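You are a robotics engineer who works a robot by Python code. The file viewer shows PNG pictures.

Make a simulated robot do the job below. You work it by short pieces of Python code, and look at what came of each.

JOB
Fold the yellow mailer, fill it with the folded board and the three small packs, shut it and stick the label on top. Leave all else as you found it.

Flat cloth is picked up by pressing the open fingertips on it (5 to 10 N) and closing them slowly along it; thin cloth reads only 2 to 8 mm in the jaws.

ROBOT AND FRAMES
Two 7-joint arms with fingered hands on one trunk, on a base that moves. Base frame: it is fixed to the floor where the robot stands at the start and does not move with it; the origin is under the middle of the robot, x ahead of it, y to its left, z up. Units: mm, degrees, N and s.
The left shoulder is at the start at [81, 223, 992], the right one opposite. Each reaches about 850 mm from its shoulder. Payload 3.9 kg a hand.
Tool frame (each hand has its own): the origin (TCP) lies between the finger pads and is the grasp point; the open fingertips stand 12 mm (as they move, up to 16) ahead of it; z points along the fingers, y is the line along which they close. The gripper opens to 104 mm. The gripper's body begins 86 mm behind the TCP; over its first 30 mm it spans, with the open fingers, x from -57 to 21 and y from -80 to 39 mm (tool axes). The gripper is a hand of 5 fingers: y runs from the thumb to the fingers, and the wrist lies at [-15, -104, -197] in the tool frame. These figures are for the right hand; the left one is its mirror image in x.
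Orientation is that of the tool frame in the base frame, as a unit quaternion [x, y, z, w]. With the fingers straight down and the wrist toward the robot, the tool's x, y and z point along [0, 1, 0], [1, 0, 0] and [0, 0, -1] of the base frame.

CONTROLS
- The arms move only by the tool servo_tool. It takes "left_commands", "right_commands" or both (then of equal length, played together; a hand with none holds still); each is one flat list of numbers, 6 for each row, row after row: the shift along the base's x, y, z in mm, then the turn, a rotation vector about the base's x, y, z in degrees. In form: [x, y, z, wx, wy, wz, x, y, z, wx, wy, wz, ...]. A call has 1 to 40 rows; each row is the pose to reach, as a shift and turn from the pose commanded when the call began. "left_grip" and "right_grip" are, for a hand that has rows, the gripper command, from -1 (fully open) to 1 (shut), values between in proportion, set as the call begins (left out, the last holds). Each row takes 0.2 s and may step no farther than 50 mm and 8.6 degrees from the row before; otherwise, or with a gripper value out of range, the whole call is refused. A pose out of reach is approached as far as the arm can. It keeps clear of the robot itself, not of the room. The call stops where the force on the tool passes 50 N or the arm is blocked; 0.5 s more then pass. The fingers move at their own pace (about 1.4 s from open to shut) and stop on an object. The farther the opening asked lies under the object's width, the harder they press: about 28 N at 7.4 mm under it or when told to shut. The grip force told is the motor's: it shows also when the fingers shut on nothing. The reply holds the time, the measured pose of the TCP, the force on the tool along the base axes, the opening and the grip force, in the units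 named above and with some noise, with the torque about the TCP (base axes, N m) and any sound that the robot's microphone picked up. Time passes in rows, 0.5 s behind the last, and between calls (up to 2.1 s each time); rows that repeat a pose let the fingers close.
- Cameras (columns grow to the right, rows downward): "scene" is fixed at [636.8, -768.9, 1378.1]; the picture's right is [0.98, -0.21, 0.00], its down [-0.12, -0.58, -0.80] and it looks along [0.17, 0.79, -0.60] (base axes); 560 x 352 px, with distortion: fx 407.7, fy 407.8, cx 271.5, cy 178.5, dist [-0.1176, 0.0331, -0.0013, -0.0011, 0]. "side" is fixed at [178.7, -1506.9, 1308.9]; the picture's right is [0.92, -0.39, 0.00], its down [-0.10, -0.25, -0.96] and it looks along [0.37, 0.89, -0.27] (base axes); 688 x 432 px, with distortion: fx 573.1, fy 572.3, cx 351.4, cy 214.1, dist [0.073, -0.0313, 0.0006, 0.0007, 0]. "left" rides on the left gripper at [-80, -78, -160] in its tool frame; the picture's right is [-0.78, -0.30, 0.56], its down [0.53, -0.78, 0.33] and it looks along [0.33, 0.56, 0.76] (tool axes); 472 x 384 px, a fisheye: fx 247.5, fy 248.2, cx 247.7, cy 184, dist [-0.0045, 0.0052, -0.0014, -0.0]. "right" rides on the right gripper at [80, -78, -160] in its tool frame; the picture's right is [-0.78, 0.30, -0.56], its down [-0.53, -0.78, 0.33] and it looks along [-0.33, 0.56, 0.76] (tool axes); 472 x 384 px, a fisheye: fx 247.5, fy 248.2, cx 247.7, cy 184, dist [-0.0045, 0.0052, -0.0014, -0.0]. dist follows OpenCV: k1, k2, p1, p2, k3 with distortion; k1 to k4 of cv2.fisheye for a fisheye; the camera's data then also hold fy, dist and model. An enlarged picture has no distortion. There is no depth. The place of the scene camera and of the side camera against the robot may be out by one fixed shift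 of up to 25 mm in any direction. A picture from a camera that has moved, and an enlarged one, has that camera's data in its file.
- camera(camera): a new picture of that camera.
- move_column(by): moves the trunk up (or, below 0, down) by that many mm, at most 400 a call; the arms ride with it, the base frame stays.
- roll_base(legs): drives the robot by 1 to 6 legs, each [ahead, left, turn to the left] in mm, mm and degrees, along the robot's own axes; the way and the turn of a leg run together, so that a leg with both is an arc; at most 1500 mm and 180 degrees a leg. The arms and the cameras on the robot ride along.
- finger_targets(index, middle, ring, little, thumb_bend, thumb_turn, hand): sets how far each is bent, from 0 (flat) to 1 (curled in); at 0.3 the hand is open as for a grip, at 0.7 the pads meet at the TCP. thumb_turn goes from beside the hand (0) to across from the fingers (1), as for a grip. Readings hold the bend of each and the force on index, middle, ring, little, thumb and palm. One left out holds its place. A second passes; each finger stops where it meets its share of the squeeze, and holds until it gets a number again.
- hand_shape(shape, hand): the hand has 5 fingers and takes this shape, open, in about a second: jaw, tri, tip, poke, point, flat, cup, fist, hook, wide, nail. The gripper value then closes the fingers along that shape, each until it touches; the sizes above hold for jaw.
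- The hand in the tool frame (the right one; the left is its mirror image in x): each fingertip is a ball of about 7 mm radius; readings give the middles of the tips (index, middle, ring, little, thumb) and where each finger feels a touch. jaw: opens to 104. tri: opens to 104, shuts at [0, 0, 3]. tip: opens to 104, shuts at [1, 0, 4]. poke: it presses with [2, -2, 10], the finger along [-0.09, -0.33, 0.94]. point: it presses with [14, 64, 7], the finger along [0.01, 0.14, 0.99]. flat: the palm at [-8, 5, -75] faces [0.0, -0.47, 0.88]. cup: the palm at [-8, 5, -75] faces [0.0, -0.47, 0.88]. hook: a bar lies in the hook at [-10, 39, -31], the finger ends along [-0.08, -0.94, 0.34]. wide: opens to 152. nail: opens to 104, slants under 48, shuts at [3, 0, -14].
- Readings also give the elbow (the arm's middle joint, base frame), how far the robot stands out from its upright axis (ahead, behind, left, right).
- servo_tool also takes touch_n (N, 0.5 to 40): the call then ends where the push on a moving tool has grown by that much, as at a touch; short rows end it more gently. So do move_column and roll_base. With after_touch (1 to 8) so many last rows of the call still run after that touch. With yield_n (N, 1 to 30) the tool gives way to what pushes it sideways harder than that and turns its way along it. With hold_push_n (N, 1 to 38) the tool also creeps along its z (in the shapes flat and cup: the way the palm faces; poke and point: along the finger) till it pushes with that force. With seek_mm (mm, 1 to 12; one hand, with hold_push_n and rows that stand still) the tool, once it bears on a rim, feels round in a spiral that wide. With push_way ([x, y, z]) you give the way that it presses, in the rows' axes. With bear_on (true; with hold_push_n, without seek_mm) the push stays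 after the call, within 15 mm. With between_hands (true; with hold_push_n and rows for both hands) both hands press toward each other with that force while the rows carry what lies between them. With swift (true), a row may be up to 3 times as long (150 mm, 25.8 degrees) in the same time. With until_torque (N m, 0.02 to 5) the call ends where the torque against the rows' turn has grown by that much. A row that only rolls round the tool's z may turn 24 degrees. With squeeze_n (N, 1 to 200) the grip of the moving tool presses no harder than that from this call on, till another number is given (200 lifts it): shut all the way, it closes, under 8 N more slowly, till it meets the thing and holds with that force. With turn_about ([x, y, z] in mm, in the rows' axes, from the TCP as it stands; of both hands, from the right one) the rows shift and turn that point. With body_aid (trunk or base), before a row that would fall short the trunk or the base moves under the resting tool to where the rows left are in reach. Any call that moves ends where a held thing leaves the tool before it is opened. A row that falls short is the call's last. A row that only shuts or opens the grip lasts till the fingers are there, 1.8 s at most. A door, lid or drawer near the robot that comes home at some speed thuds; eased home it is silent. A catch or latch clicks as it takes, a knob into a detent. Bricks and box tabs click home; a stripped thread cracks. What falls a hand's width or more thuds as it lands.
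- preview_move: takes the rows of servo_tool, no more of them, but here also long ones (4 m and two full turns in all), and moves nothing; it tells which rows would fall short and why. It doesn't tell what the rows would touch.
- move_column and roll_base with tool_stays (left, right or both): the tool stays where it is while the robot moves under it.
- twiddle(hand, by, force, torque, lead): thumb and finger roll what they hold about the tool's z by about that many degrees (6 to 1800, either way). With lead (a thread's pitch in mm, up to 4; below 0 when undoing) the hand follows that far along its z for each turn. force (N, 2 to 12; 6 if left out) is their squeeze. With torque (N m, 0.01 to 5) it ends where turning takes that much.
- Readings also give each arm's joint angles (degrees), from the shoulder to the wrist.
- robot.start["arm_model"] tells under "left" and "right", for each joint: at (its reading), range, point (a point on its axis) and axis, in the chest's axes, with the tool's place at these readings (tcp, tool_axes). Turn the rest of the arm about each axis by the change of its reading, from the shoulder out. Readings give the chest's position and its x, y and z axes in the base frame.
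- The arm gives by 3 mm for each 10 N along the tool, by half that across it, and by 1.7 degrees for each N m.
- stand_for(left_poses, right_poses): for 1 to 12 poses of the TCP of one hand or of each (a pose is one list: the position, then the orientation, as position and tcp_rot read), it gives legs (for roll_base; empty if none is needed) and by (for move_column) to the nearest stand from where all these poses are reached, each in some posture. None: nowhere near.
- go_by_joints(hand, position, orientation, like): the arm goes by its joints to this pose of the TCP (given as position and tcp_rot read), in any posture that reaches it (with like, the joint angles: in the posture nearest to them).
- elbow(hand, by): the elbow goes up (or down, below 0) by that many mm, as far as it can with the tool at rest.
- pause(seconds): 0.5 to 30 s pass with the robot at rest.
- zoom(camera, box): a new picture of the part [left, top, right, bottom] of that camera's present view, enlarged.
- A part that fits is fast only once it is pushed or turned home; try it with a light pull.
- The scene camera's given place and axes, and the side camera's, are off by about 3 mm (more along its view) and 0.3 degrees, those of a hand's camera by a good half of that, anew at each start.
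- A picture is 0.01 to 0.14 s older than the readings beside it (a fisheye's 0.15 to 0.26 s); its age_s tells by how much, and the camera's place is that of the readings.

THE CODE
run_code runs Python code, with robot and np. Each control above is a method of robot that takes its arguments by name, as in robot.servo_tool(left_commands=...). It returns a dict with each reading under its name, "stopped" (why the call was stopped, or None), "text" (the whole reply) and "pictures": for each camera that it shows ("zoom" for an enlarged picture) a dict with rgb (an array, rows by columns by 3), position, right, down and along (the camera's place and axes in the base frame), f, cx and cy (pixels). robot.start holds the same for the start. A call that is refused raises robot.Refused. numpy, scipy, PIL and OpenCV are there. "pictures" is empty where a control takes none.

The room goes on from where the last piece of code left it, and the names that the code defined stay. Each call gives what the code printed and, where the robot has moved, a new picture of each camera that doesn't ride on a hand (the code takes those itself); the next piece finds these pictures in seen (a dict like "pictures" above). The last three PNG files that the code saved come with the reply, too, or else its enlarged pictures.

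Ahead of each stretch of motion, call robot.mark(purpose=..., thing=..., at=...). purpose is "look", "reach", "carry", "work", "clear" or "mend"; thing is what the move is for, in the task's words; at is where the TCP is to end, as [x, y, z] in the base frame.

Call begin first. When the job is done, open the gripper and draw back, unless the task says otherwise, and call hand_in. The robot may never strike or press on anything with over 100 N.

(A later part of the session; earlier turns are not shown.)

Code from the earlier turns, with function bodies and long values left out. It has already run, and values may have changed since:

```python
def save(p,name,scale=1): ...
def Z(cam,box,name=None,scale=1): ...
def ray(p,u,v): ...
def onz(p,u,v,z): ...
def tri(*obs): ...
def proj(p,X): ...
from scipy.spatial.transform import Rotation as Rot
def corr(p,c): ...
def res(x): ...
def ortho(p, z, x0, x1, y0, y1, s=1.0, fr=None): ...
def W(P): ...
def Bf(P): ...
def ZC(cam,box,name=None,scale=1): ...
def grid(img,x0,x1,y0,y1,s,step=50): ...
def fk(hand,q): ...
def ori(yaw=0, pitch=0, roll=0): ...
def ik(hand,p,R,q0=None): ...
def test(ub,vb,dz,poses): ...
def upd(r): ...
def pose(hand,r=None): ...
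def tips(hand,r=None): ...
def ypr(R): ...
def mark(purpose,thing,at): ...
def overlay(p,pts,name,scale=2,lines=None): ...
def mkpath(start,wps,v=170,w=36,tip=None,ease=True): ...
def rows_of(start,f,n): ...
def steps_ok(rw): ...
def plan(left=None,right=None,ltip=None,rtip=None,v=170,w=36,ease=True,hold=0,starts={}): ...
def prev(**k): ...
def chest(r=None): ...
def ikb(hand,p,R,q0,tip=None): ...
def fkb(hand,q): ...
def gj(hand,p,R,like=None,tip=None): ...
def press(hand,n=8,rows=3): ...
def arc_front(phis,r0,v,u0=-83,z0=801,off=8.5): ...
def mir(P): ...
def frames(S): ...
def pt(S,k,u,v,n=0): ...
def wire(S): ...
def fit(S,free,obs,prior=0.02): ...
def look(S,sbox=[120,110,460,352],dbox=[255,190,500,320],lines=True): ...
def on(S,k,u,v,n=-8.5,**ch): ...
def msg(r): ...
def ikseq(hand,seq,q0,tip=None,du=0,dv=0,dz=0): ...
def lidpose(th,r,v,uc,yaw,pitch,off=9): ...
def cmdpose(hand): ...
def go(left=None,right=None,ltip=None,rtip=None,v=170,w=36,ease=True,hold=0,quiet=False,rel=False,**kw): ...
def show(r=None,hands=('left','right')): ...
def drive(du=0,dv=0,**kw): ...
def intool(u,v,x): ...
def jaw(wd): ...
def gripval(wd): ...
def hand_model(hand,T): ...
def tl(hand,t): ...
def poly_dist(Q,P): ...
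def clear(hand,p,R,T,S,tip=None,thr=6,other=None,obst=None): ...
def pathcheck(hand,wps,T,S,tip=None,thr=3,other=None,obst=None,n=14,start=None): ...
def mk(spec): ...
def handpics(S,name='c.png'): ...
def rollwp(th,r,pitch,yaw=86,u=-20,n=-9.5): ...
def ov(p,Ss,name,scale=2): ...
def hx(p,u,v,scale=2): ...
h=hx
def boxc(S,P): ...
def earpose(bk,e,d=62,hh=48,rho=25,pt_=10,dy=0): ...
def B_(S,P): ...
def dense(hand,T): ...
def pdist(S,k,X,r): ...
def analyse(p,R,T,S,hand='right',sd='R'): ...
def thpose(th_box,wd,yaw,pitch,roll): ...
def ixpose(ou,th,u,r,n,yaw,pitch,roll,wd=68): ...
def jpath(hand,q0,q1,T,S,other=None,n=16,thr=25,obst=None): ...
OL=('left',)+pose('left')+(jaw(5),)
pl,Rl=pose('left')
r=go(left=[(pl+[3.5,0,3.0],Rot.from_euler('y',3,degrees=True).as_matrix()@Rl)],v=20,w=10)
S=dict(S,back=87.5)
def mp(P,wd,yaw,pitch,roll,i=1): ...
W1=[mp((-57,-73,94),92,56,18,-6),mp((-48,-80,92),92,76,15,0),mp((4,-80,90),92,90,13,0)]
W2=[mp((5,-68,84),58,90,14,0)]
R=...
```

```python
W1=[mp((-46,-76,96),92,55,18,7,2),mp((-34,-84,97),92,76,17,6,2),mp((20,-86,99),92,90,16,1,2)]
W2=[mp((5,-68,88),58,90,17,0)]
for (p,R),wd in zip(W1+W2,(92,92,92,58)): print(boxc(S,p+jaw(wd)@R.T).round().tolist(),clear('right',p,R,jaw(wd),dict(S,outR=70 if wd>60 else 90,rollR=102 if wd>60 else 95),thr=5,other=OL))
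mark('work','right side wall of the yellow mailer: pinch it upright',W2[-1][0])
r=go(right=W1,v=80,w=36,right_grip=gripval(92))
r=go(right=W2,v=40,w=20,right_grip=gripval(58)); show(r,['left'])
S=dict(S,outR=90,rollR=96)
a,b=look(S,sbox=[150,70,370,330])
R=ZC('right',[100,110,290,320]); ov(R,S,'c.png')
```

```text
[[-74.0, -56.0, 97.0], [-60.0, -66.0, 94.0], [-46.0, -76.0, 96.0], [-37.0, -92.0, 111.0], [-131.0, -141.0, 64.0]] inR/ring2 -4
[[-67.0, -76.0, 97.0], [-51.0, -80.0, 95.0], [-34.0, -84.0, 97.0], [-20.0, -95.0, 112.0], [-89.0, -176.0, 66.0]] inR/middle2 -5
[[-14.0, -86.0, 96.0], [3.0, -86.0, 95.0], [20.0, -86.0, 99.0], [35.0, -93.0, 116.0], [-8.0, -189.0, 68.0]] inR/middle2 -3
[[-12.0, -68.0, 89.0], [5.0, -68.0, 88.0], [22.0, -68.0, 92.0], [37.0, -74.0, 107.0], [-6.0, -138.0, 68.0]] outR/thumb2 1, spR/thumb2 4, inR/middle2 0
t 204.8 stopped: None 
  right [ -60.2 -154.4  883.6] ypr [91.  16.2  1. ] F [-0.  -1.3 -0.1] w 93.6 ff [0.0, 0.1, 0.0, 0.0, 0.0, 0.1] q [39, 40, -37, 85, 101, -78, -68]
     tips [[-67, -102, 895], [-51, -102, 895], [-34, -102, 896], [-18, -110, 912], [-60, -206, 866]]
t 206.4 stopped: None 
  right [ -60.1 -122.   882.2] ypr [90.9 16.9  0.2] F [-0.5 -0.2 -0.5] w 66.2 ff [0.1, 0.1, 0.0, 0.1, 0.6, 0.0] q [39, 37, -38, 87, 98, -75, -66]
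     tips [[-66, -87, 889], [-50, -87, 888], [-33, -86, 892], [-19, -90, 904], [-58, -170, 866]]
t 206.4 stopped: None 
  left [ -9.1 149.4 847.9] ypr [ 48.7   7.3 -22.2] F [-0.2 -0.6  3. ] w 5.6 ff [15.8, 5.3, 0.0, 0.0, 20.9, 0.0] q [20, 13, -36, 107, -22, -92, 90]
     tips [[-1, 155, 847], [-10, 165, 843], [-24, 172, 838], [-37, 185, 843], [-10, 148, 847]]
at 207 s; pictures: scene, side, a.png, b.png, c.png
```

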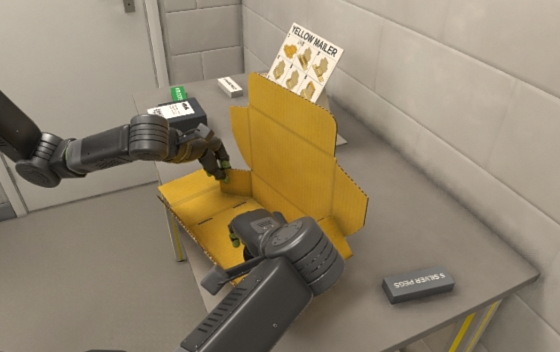

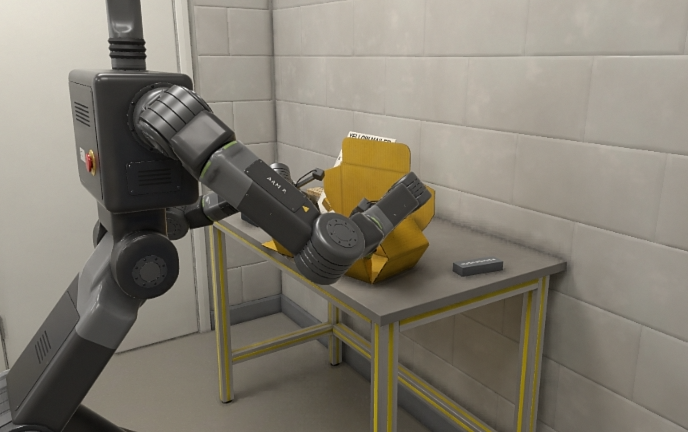

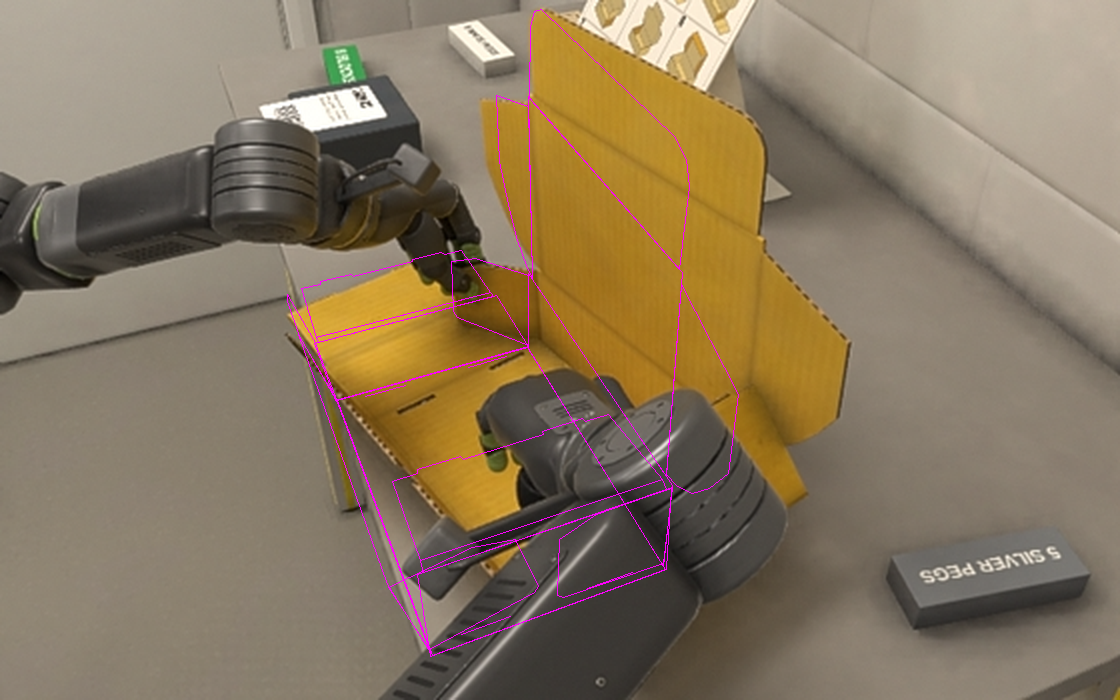

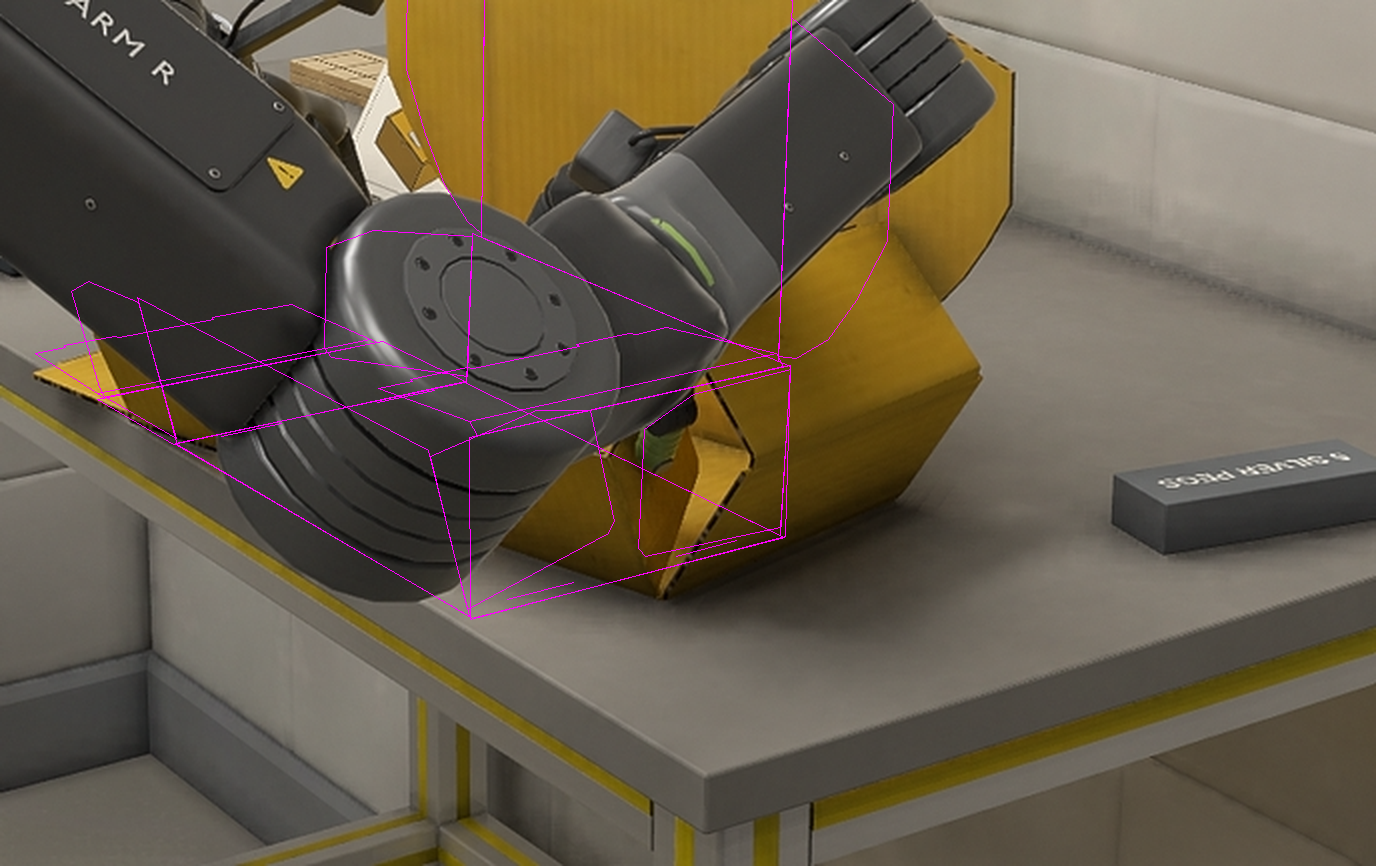

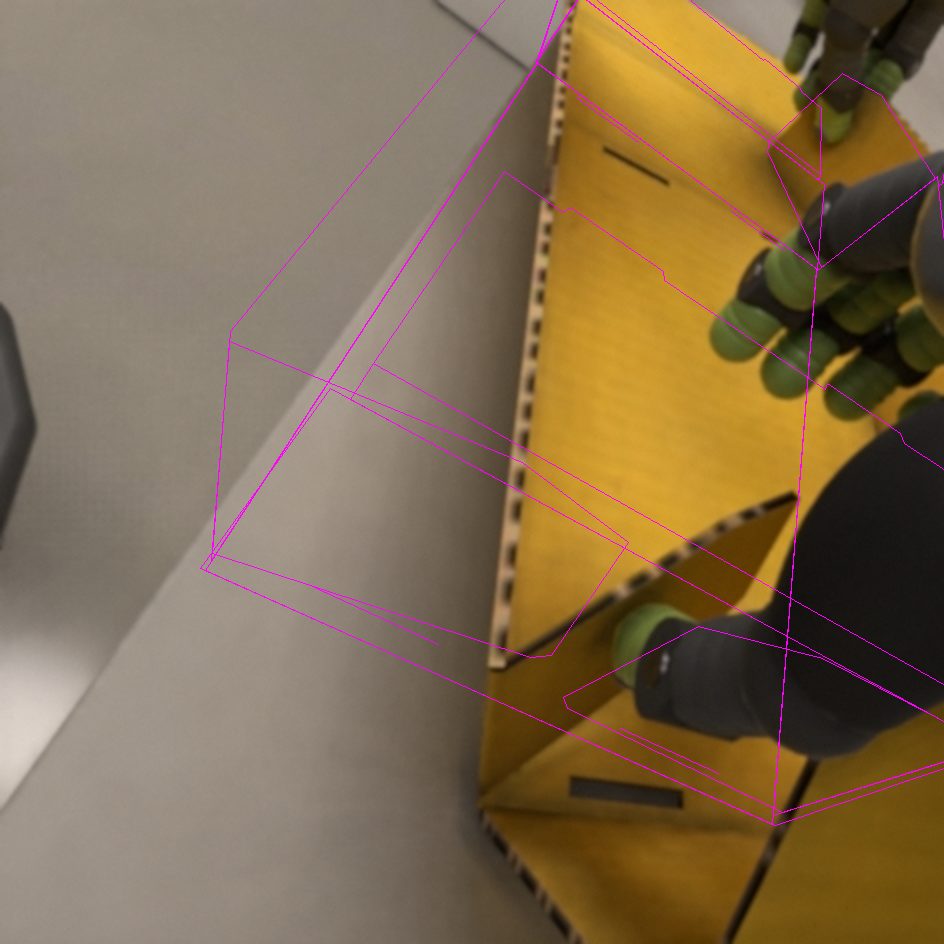

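```python
L2,R2=handpics(None)
obs=[(h(a,507,360),'base',(43.5,122,1.3)),(h(a,416,404),'base',(-43.5,122,1.3)),(h(R,626,792),'base',(-43.5,-122,1.3)),(h(R,637,167),'base',(-43.5,122,1.3)),(h(R,497,662),'front',(-160,-125.5,0)),(h(R,480,808),'base',(-81.5,-128,0)),(h(R,797,497),'efR',(-142,-203,0)),
(h(b,897,503),'outR',(82.5,-128,-1)),(h(b,664,598),'outR',(-82.5,-128,-1)),(h(b,981,377),'outR',(82.5,-207,0)),(h(b,747,468),'outR',(-82.5,-207,0)),(h(b,884,222),'inR',(76,-289.5,0)),
(h(a,806,493),'outR',(82.5,-207,0)),(h(a,850,343),'wR',(288,-187,0)),(h(a,838,418),'wR',(230,-187,0)),(h(a,764,238),'lid',(319,-117,0)),(h(a,482,100),'wL',(288,187,0)),(h(b,1014,72),'wR',(288,-187,0)),(h(a,287,336),'efL',(-142,203,0)),(h(a,289,316),'inL',(-76,289.5,0)),(h(b,35,376),'inL',(-76,289.5,0)),(h(a,537,271),'back',(159,125.5,0))]
S1=fit(dict(S,yaw=22,u=-10,outR=45,rollR=65,efR=120),['u','v','z','yaw','tilt','roll','back','lid','front','outR','rollR','efR','wR'],obs)
overlay(a,None,'a.png',2,wire(dict(S1,ebL=15))); overlay(b,None,'b.png',2,wire(S1)); L2,R2=handpics(dict(S1,ebL=15))
```

```text
rms 1.3 {'u': -8.9, 'v': -25.7, 'yaw': 14.0, 'front': 63.6, 'back': 93.9, 'lid': -2.0, 'z': -0.4, 'tuck': -2, 'wR': -1.3, 'ebR': 90, 'efR': 126.4, 'outR': 56.2, 'rollR': 75.4, 'ebL': 36, 'tilt': 1.4, 'roll': -0.4}
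at 207 s; pictures: a.png, b.png, c.png
```

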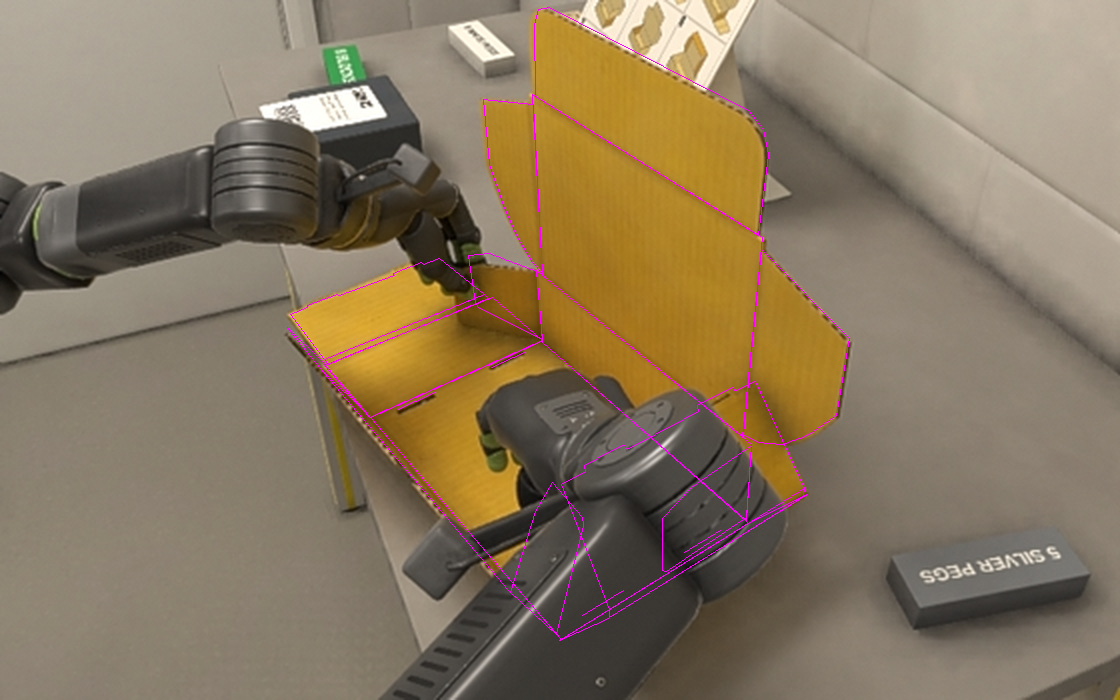

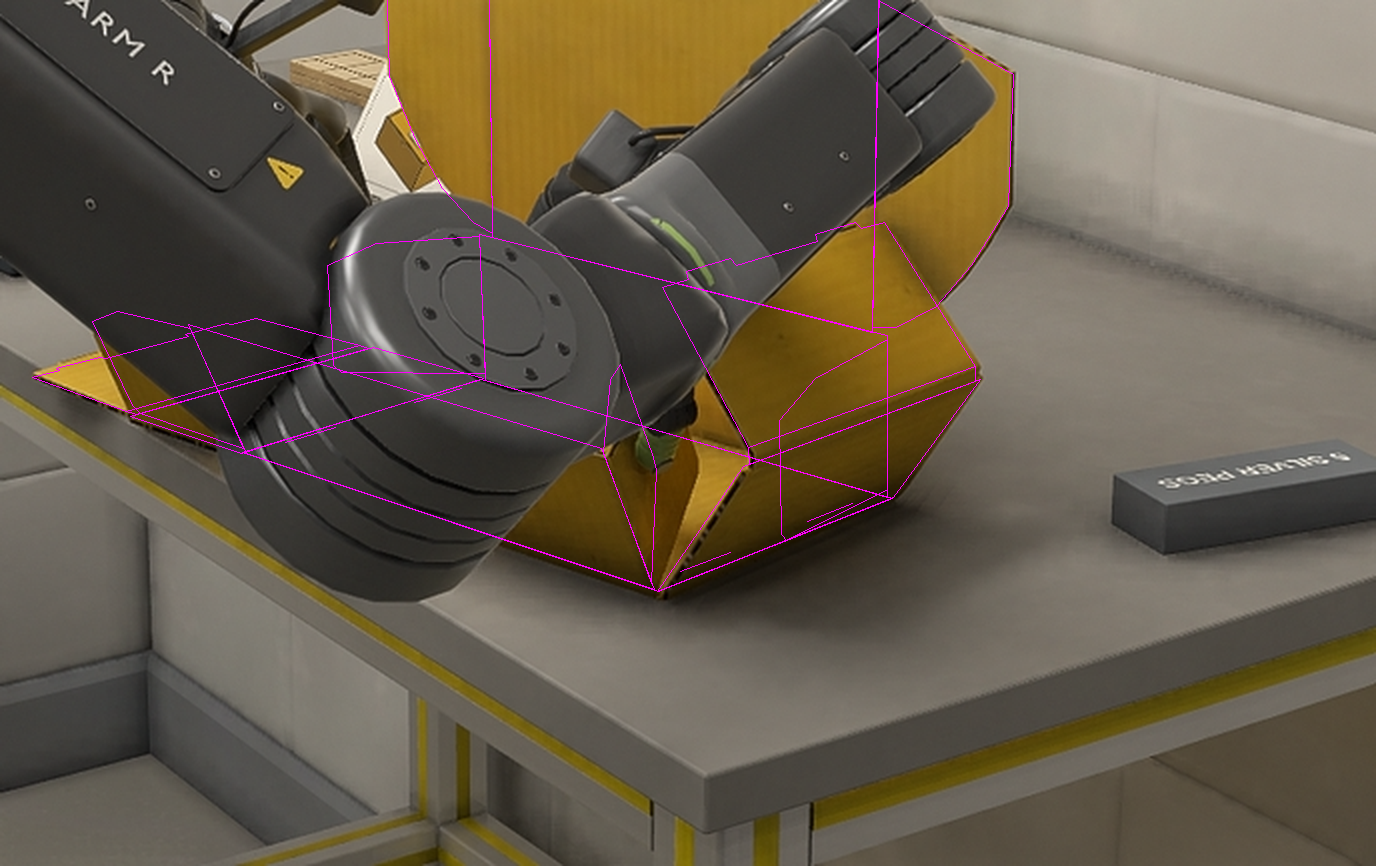

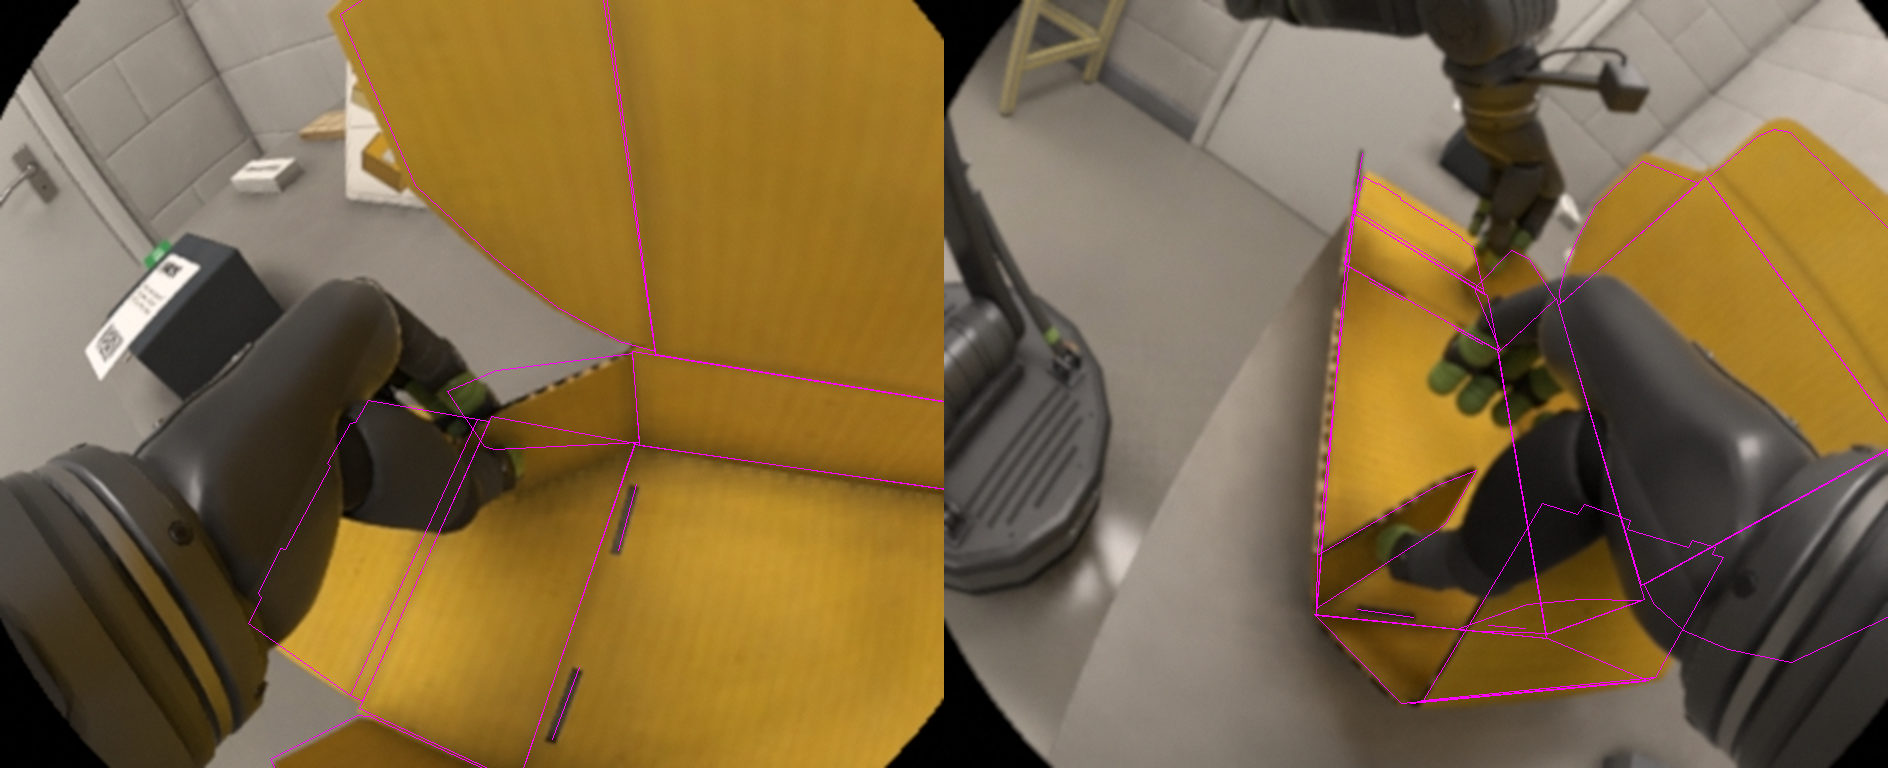

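```python
S=dict(S1,z=0,tilt=0,roll=0,back=92.5,lid=-0.5,ebL=35)
Rb=frames(S)['base'][0]
p0,R0_=pose('right'); print(boxc(S,tips('right')).round()); print(clear('right',p0,R0_,jaw(66),S,thr=8))
OUT=[(p0+Rb@[-9,-12,12],R0_),(p0+Rb@[-20,-32,45],R0_),(p0+Rb@[-20,-70,72],R0_)]
for p,R in OUT: print(clear('right',p,R,jaw(66),S,thr=8))
mark('mend','right side wall of the yellow mailer: free the thumb',OUT[-1][0])
r=go(right=OUT,v=80); show(r,['left'])
a,b=look(S,sbox=[150,70,400,330])
L2,R2=handpics(S)
```

```text
[[ -70.  -45.   88.]
 [ -55.  -50.   87.]
 [ -38.  -52.   91.]
 [ -25.  -60.  103.]
 [ -83. -128.   65.]]
efR/thumb2 2, inR/thumb1 -0
inR/thumb2 7


t 209.7 stopped: None 
  right [ -62.2 -197.8  954.3] ypr [90.9 16.9  0.3] F [ 0.4  0.2 -0.5] w 56.1 ff [0.0, 0.0, 0.0, 0.0, 0.1, 0.0] q [43, 45, -32, 88, 106, -84, -66]
     tips [[-68, -162, 961], [-52, -163, 960], [-35, -162, 964], [-21, -166, 976], [-61, -232, 941]]
t 209.7 stopped: None 
  left [-10.8 149.  848.4] ypr [ 48.9   7.4 -22.1] F [-0.  1.  2.] w 5.3 ff [14.3, 7.0, 0.0, 0.1, 20.9, 0.0] q [20, 13, -36, 107, -22, -92, 89]
     tips [[3, 148, 850], [-10, 165, 843], [-26, 172, 839], [-39, 185, 844], [-10, 147, 848]]
at 210 s; pictures: scene, side, a.png, b.png, c.png
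```

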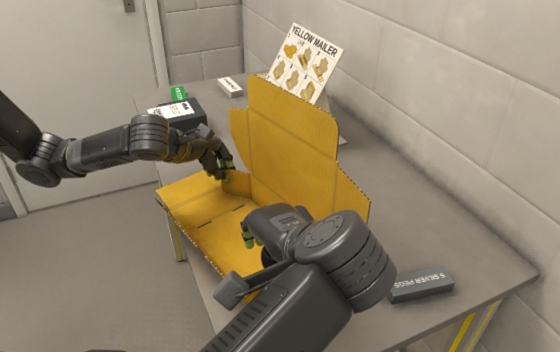

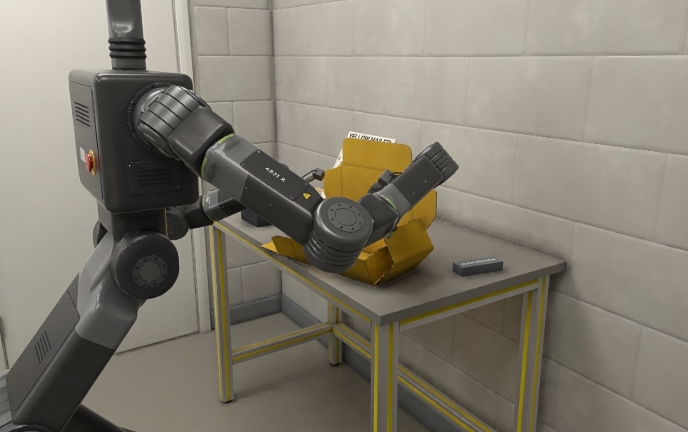

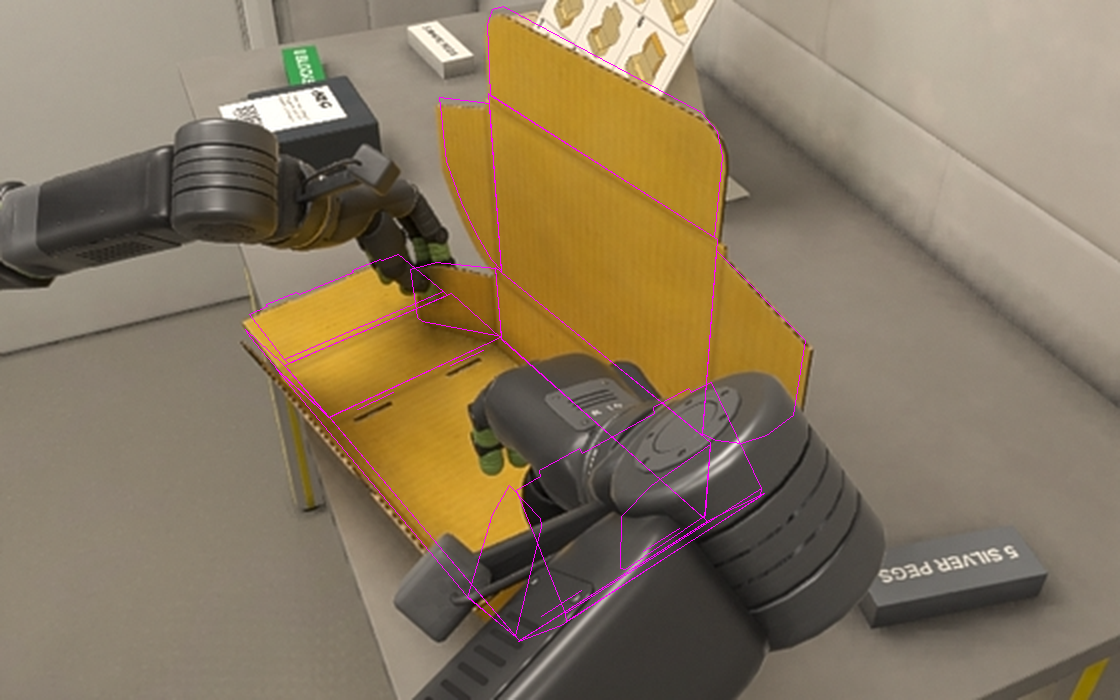

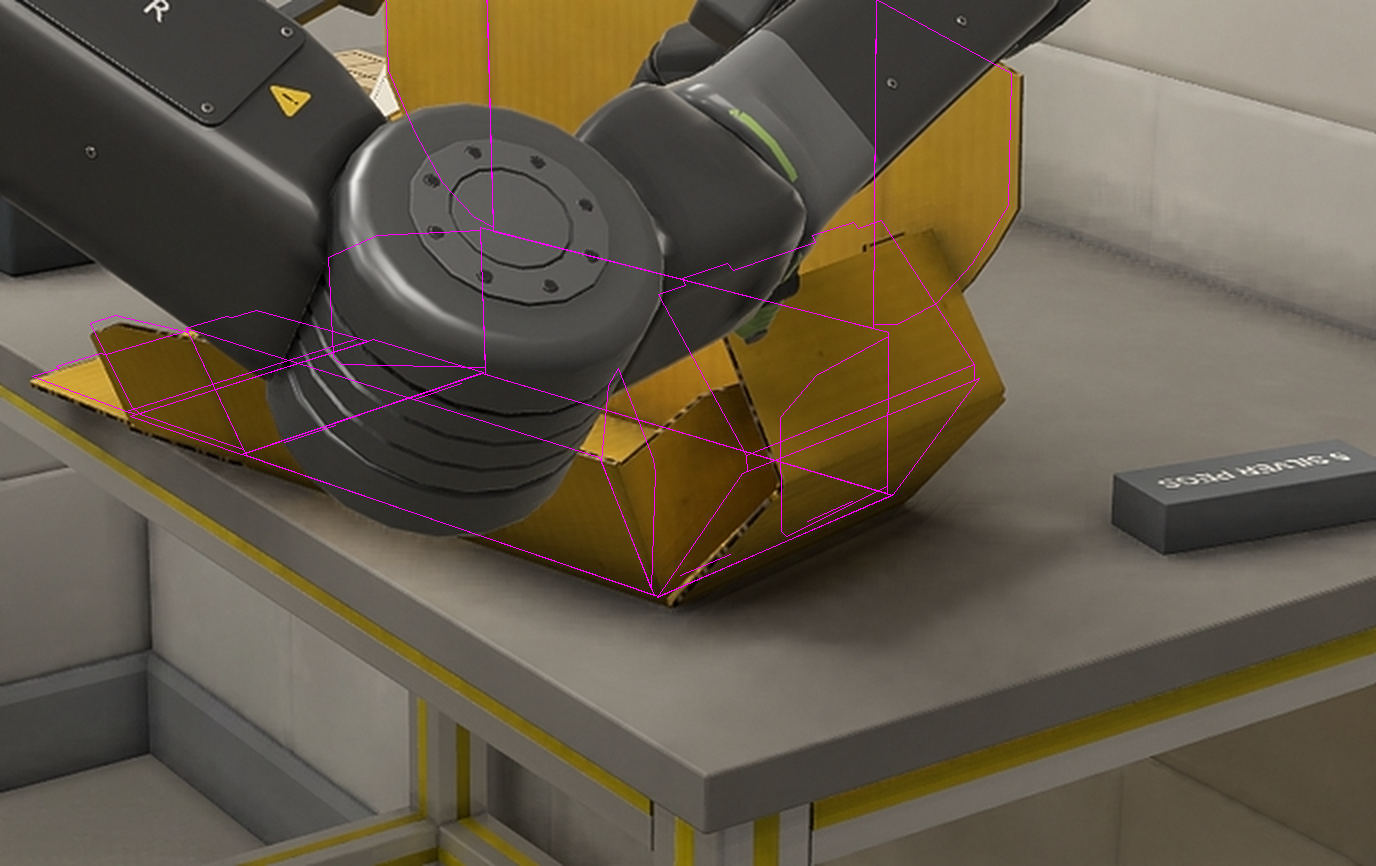

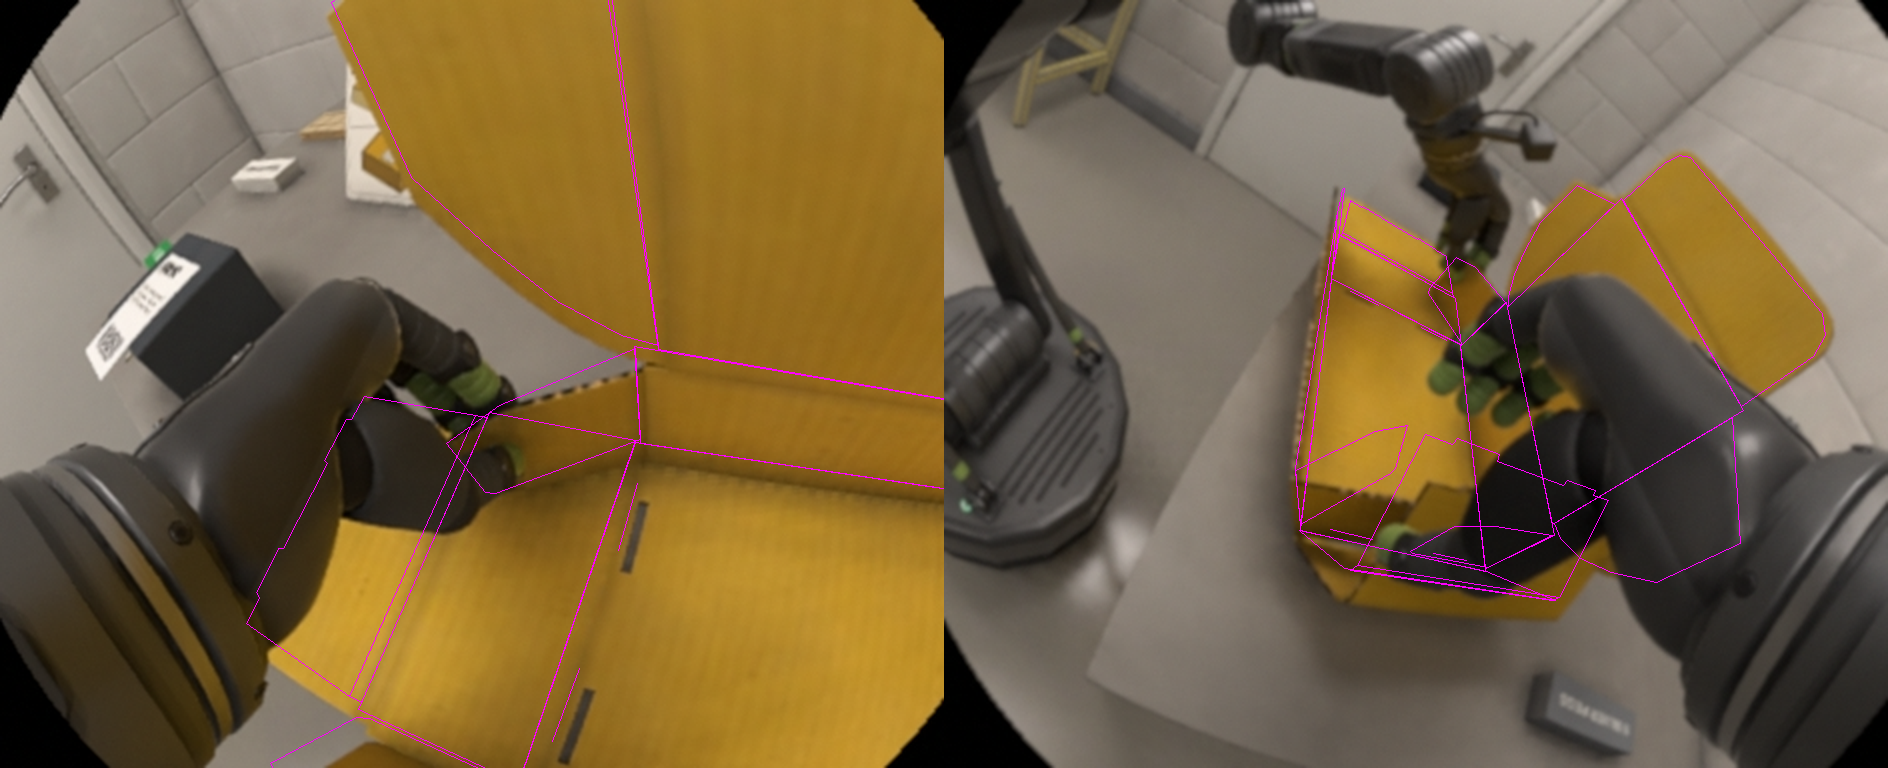

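```python
obs=[(h(a,464,367),'base',(43.5,122,1.3)),(h(a,373,411),'base',(-43.5,122,1.3)),(h(L2,635,537),'base',(43.5,122,1.3)),(h(L2,577,727),'base',(-43.5,122,1.3)),(h(L2,645,366),'back',(159,125.5,0)),
(h(b,902,503),'outR',(82.5,-128,-1)),(h(b,674,605),'outR',(-82.5,-128,-1)),(h(b,1004,398),'outR',(82.5,-207,0)),(h(b,779,492),'outR',(-82.5,-207,0)),(h(b,933,228),'inR',(76,-289.5,0)),(h(R2,1555-944,616),'outR',(82.5,-207,0)),(h(R2,1345-944,601),'outR',(-82.5,-207,0)),(h(R2,1428-944,483),'inR',(-76,-289.5,0)),
(h(b,620,462),'front',(-160,-125.5,0)),(h(R2,1296-944,486),'front',(-160,-125.5,0)),(h(b,714,387),'efR',(-154,-178,0)),(h(b,739,385),'efR',(-142,-203,0)),
(h(a,812,350),'wR',(288,-187,0)),(h(a,724,243),'lid',(319,-117,0)),(h(a,440,102),'wL',(288,187,0)),(h(b,1022,74),'wR',(288,-187,0)),(h(a,243,344),'efL',(-142,203,0)),(h(a,244,323),'inL',(-76,289.5,0)),(h(b,31,385),'inL',(-76,289.5,0)),(h(b,93,337),'efL',(-142,203,0)),(h(L2,503,409),'ebL',(154,178,0))]
S1=fit(dict(S,v=-33,outR=43,efR=90,ebL=22),['u','v','z','yaw','tilt','roll','back','lid','front','outR','rollR','efR','wR','ebL'],obs)
overlay(a,None,'a.png',2,wire(S1)); overlay(b,None,'b.png',2,wire(S1)); L2,R2=handpics(S1)
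```

```text
rms 1.59 {'u': -10.5, 'v': -33.6, 'yaw': 15.5, 'front': 64.6, 'back': 92.5, 'lid': -1.2, 'z': -1.1, 'tuck': -2, 'wR': 1.6, 'ebR': 90, 'efR': 87.2, 'outR': 49.7, 'rollR': 71.1, 'ebL': 25.4, 'tilt': 0.3, 'roll': -0.2}
at 210 s; pictures: a.png, b.png, c.png
```

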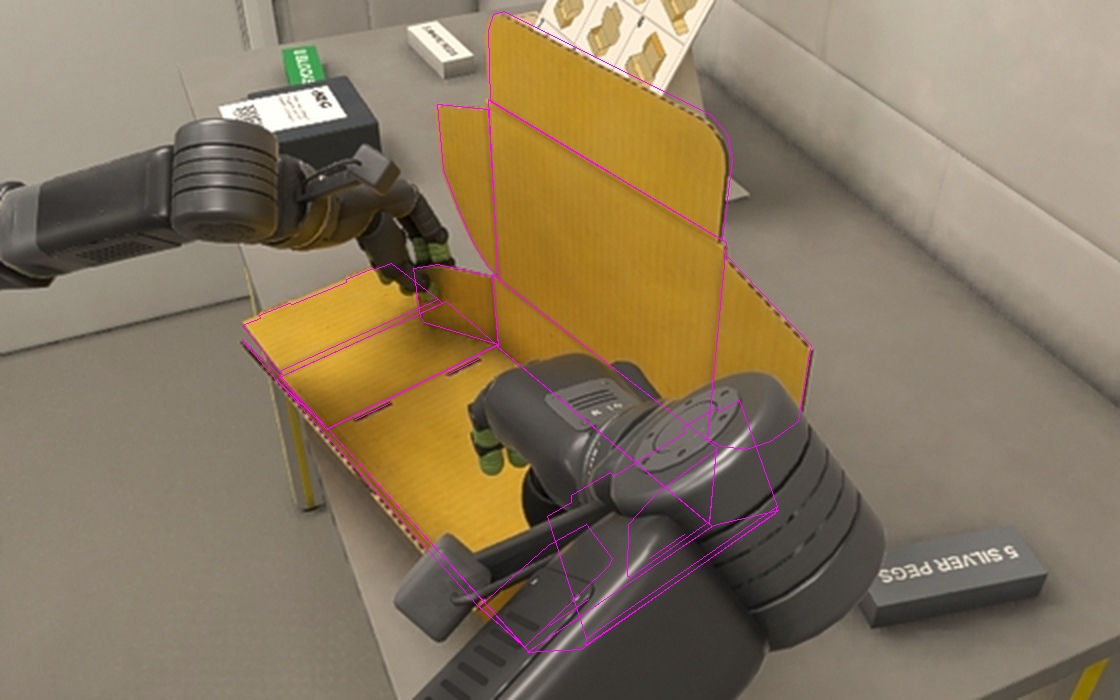

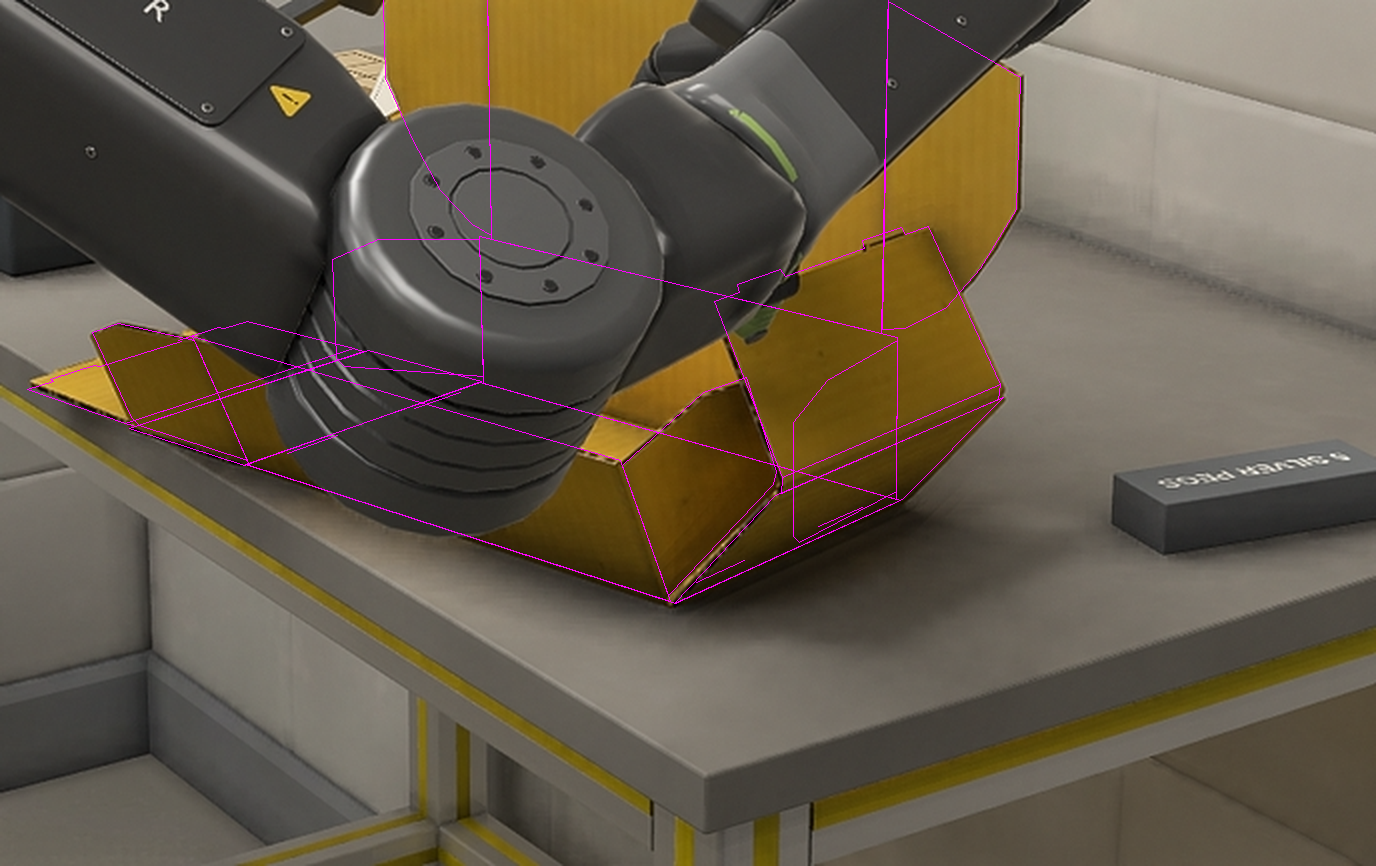

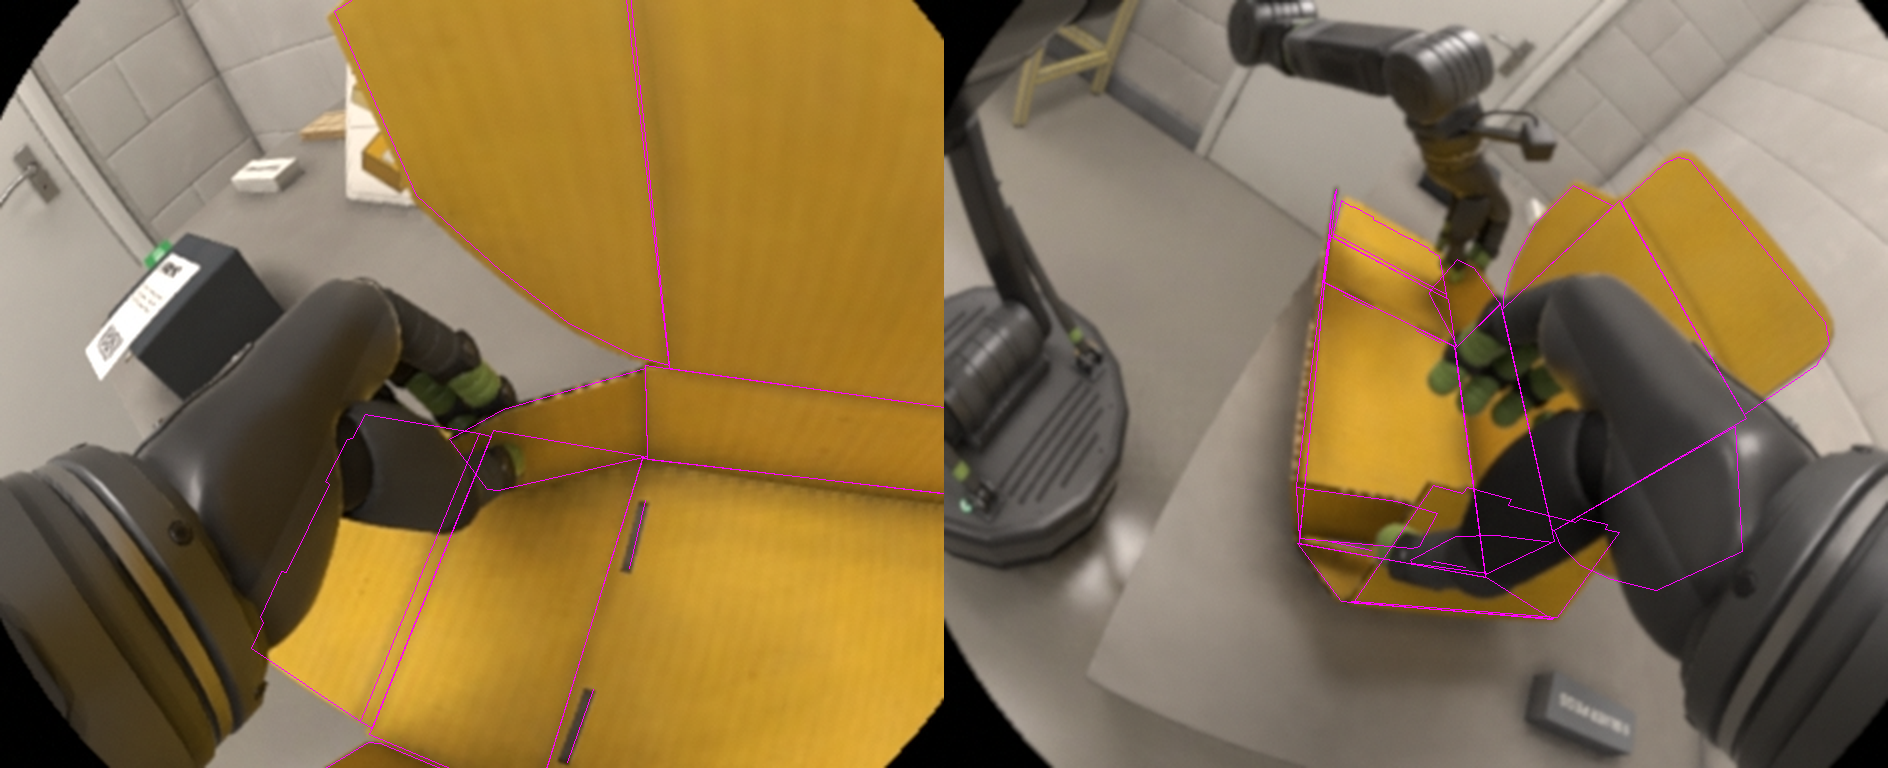

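```python
S=dict(S1,z=0,tilt=0,roll=0)
T56=jaw(56); OL=('left',)+pose('left')+(jaw(5),)
FW=[mp((-112,-98,128),56,76,14,-4,2),mp((-136,-92,92),56,76,12,-8,2),mp((-131,-90,60),56,76,12,-10,2)]
FP=[mp((-96,-90,63),56,76,12,-10,2)]
BK=[mp((-110,-92,78),56,76,12,-10,2),mp((-108,-110,135),56,78,12,-6,2),mp((-55,-185,152),56,85,12,0,2),mp((10,-208,128),56,90,12,0,2)]
pathcheck('right',FW,T56,S,other=OL,thr=5)
for al in (86,88,90,92): print(al,clear('right',*FP[0],T56,dict(S,front=al),thr=3))
pathcheck('right',BK[1:],T56,dict(S,front=77),other=OL,thr=6,start=BK[0])
def ixp(ou,th,u,r,n,pitch,wd=56,yaw=90): return ixpose(ou,th,u,r,n,yaw,pitch,0,wd)[:2]
RS=[ixp(50,71,-12,40,-11,12),ixp(66,76,-12,42,-9.5,15),ixp(82,86,-12,46,-9,17),ixp(90,94,-12,52,-9,17)]
for (p,R),(o_,t_) in zip(RS,[(50,71),(66,76),(82,86),(90,94)]): print(boxc(S,p+T56@R.T).round().tolist(),clear('right',p,R,T56,dict(S,outR=o_,rollR=t_,front=77,back=89),thr=6,other=OL))
prev(right=FW+FP+BK+RS)
```

```text
right path: ['14/14: front/little2 -1']
86 front/little2 -6
88 front/little2 -7
90 front/little2 -5
92 front/little2 -2
right path: clear
[[-12.0, -168.0, 107.0], [5.0, -168.0, 107.0], [22.0, -168.0, 111.0], [37.0, -172.0, 126.0], [-6.0, -238.0, 94.0]] inR/middle2 2
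[[-12.0, -131.0, 112.0], [5.0, -131.0, 112.0], [22.0, -131.0, 116.0], [37.0, -136.0, 131.0], [-6.0, -200.0, 95.0]] inR/middle2 0
[[-12.0, -92.0, 102.0], [5.0, -92.0, 102.0], [22.0, -92.0, 106.0], [37.0, -97.0, 121.0], [-6.0, -160.0, 83.0]] inR/middle2 -1
[[-12.0, -70.0, 89.0], [5.0, -70.0, 89.0], [22.0, -70.0, 93.0], [37.0, -76.0, 108.0], [-6.0, -139.0, 69.0]] efR/thumb2 5, outR/thumb2 1, spR/thumb2 4, inR/middle2 -1
19 rows: every row is in reach
right fingertips at the last pose, as now bent (base frame): [[759.0, -298.0, 889.0], [774.0, -291.0, 889.0], [788.0, -283.0, 892.0], [804.0, -281.0, 904.0], [795.0, -358.0, 869.0]]
at 210 s; pictures: scene, side
```

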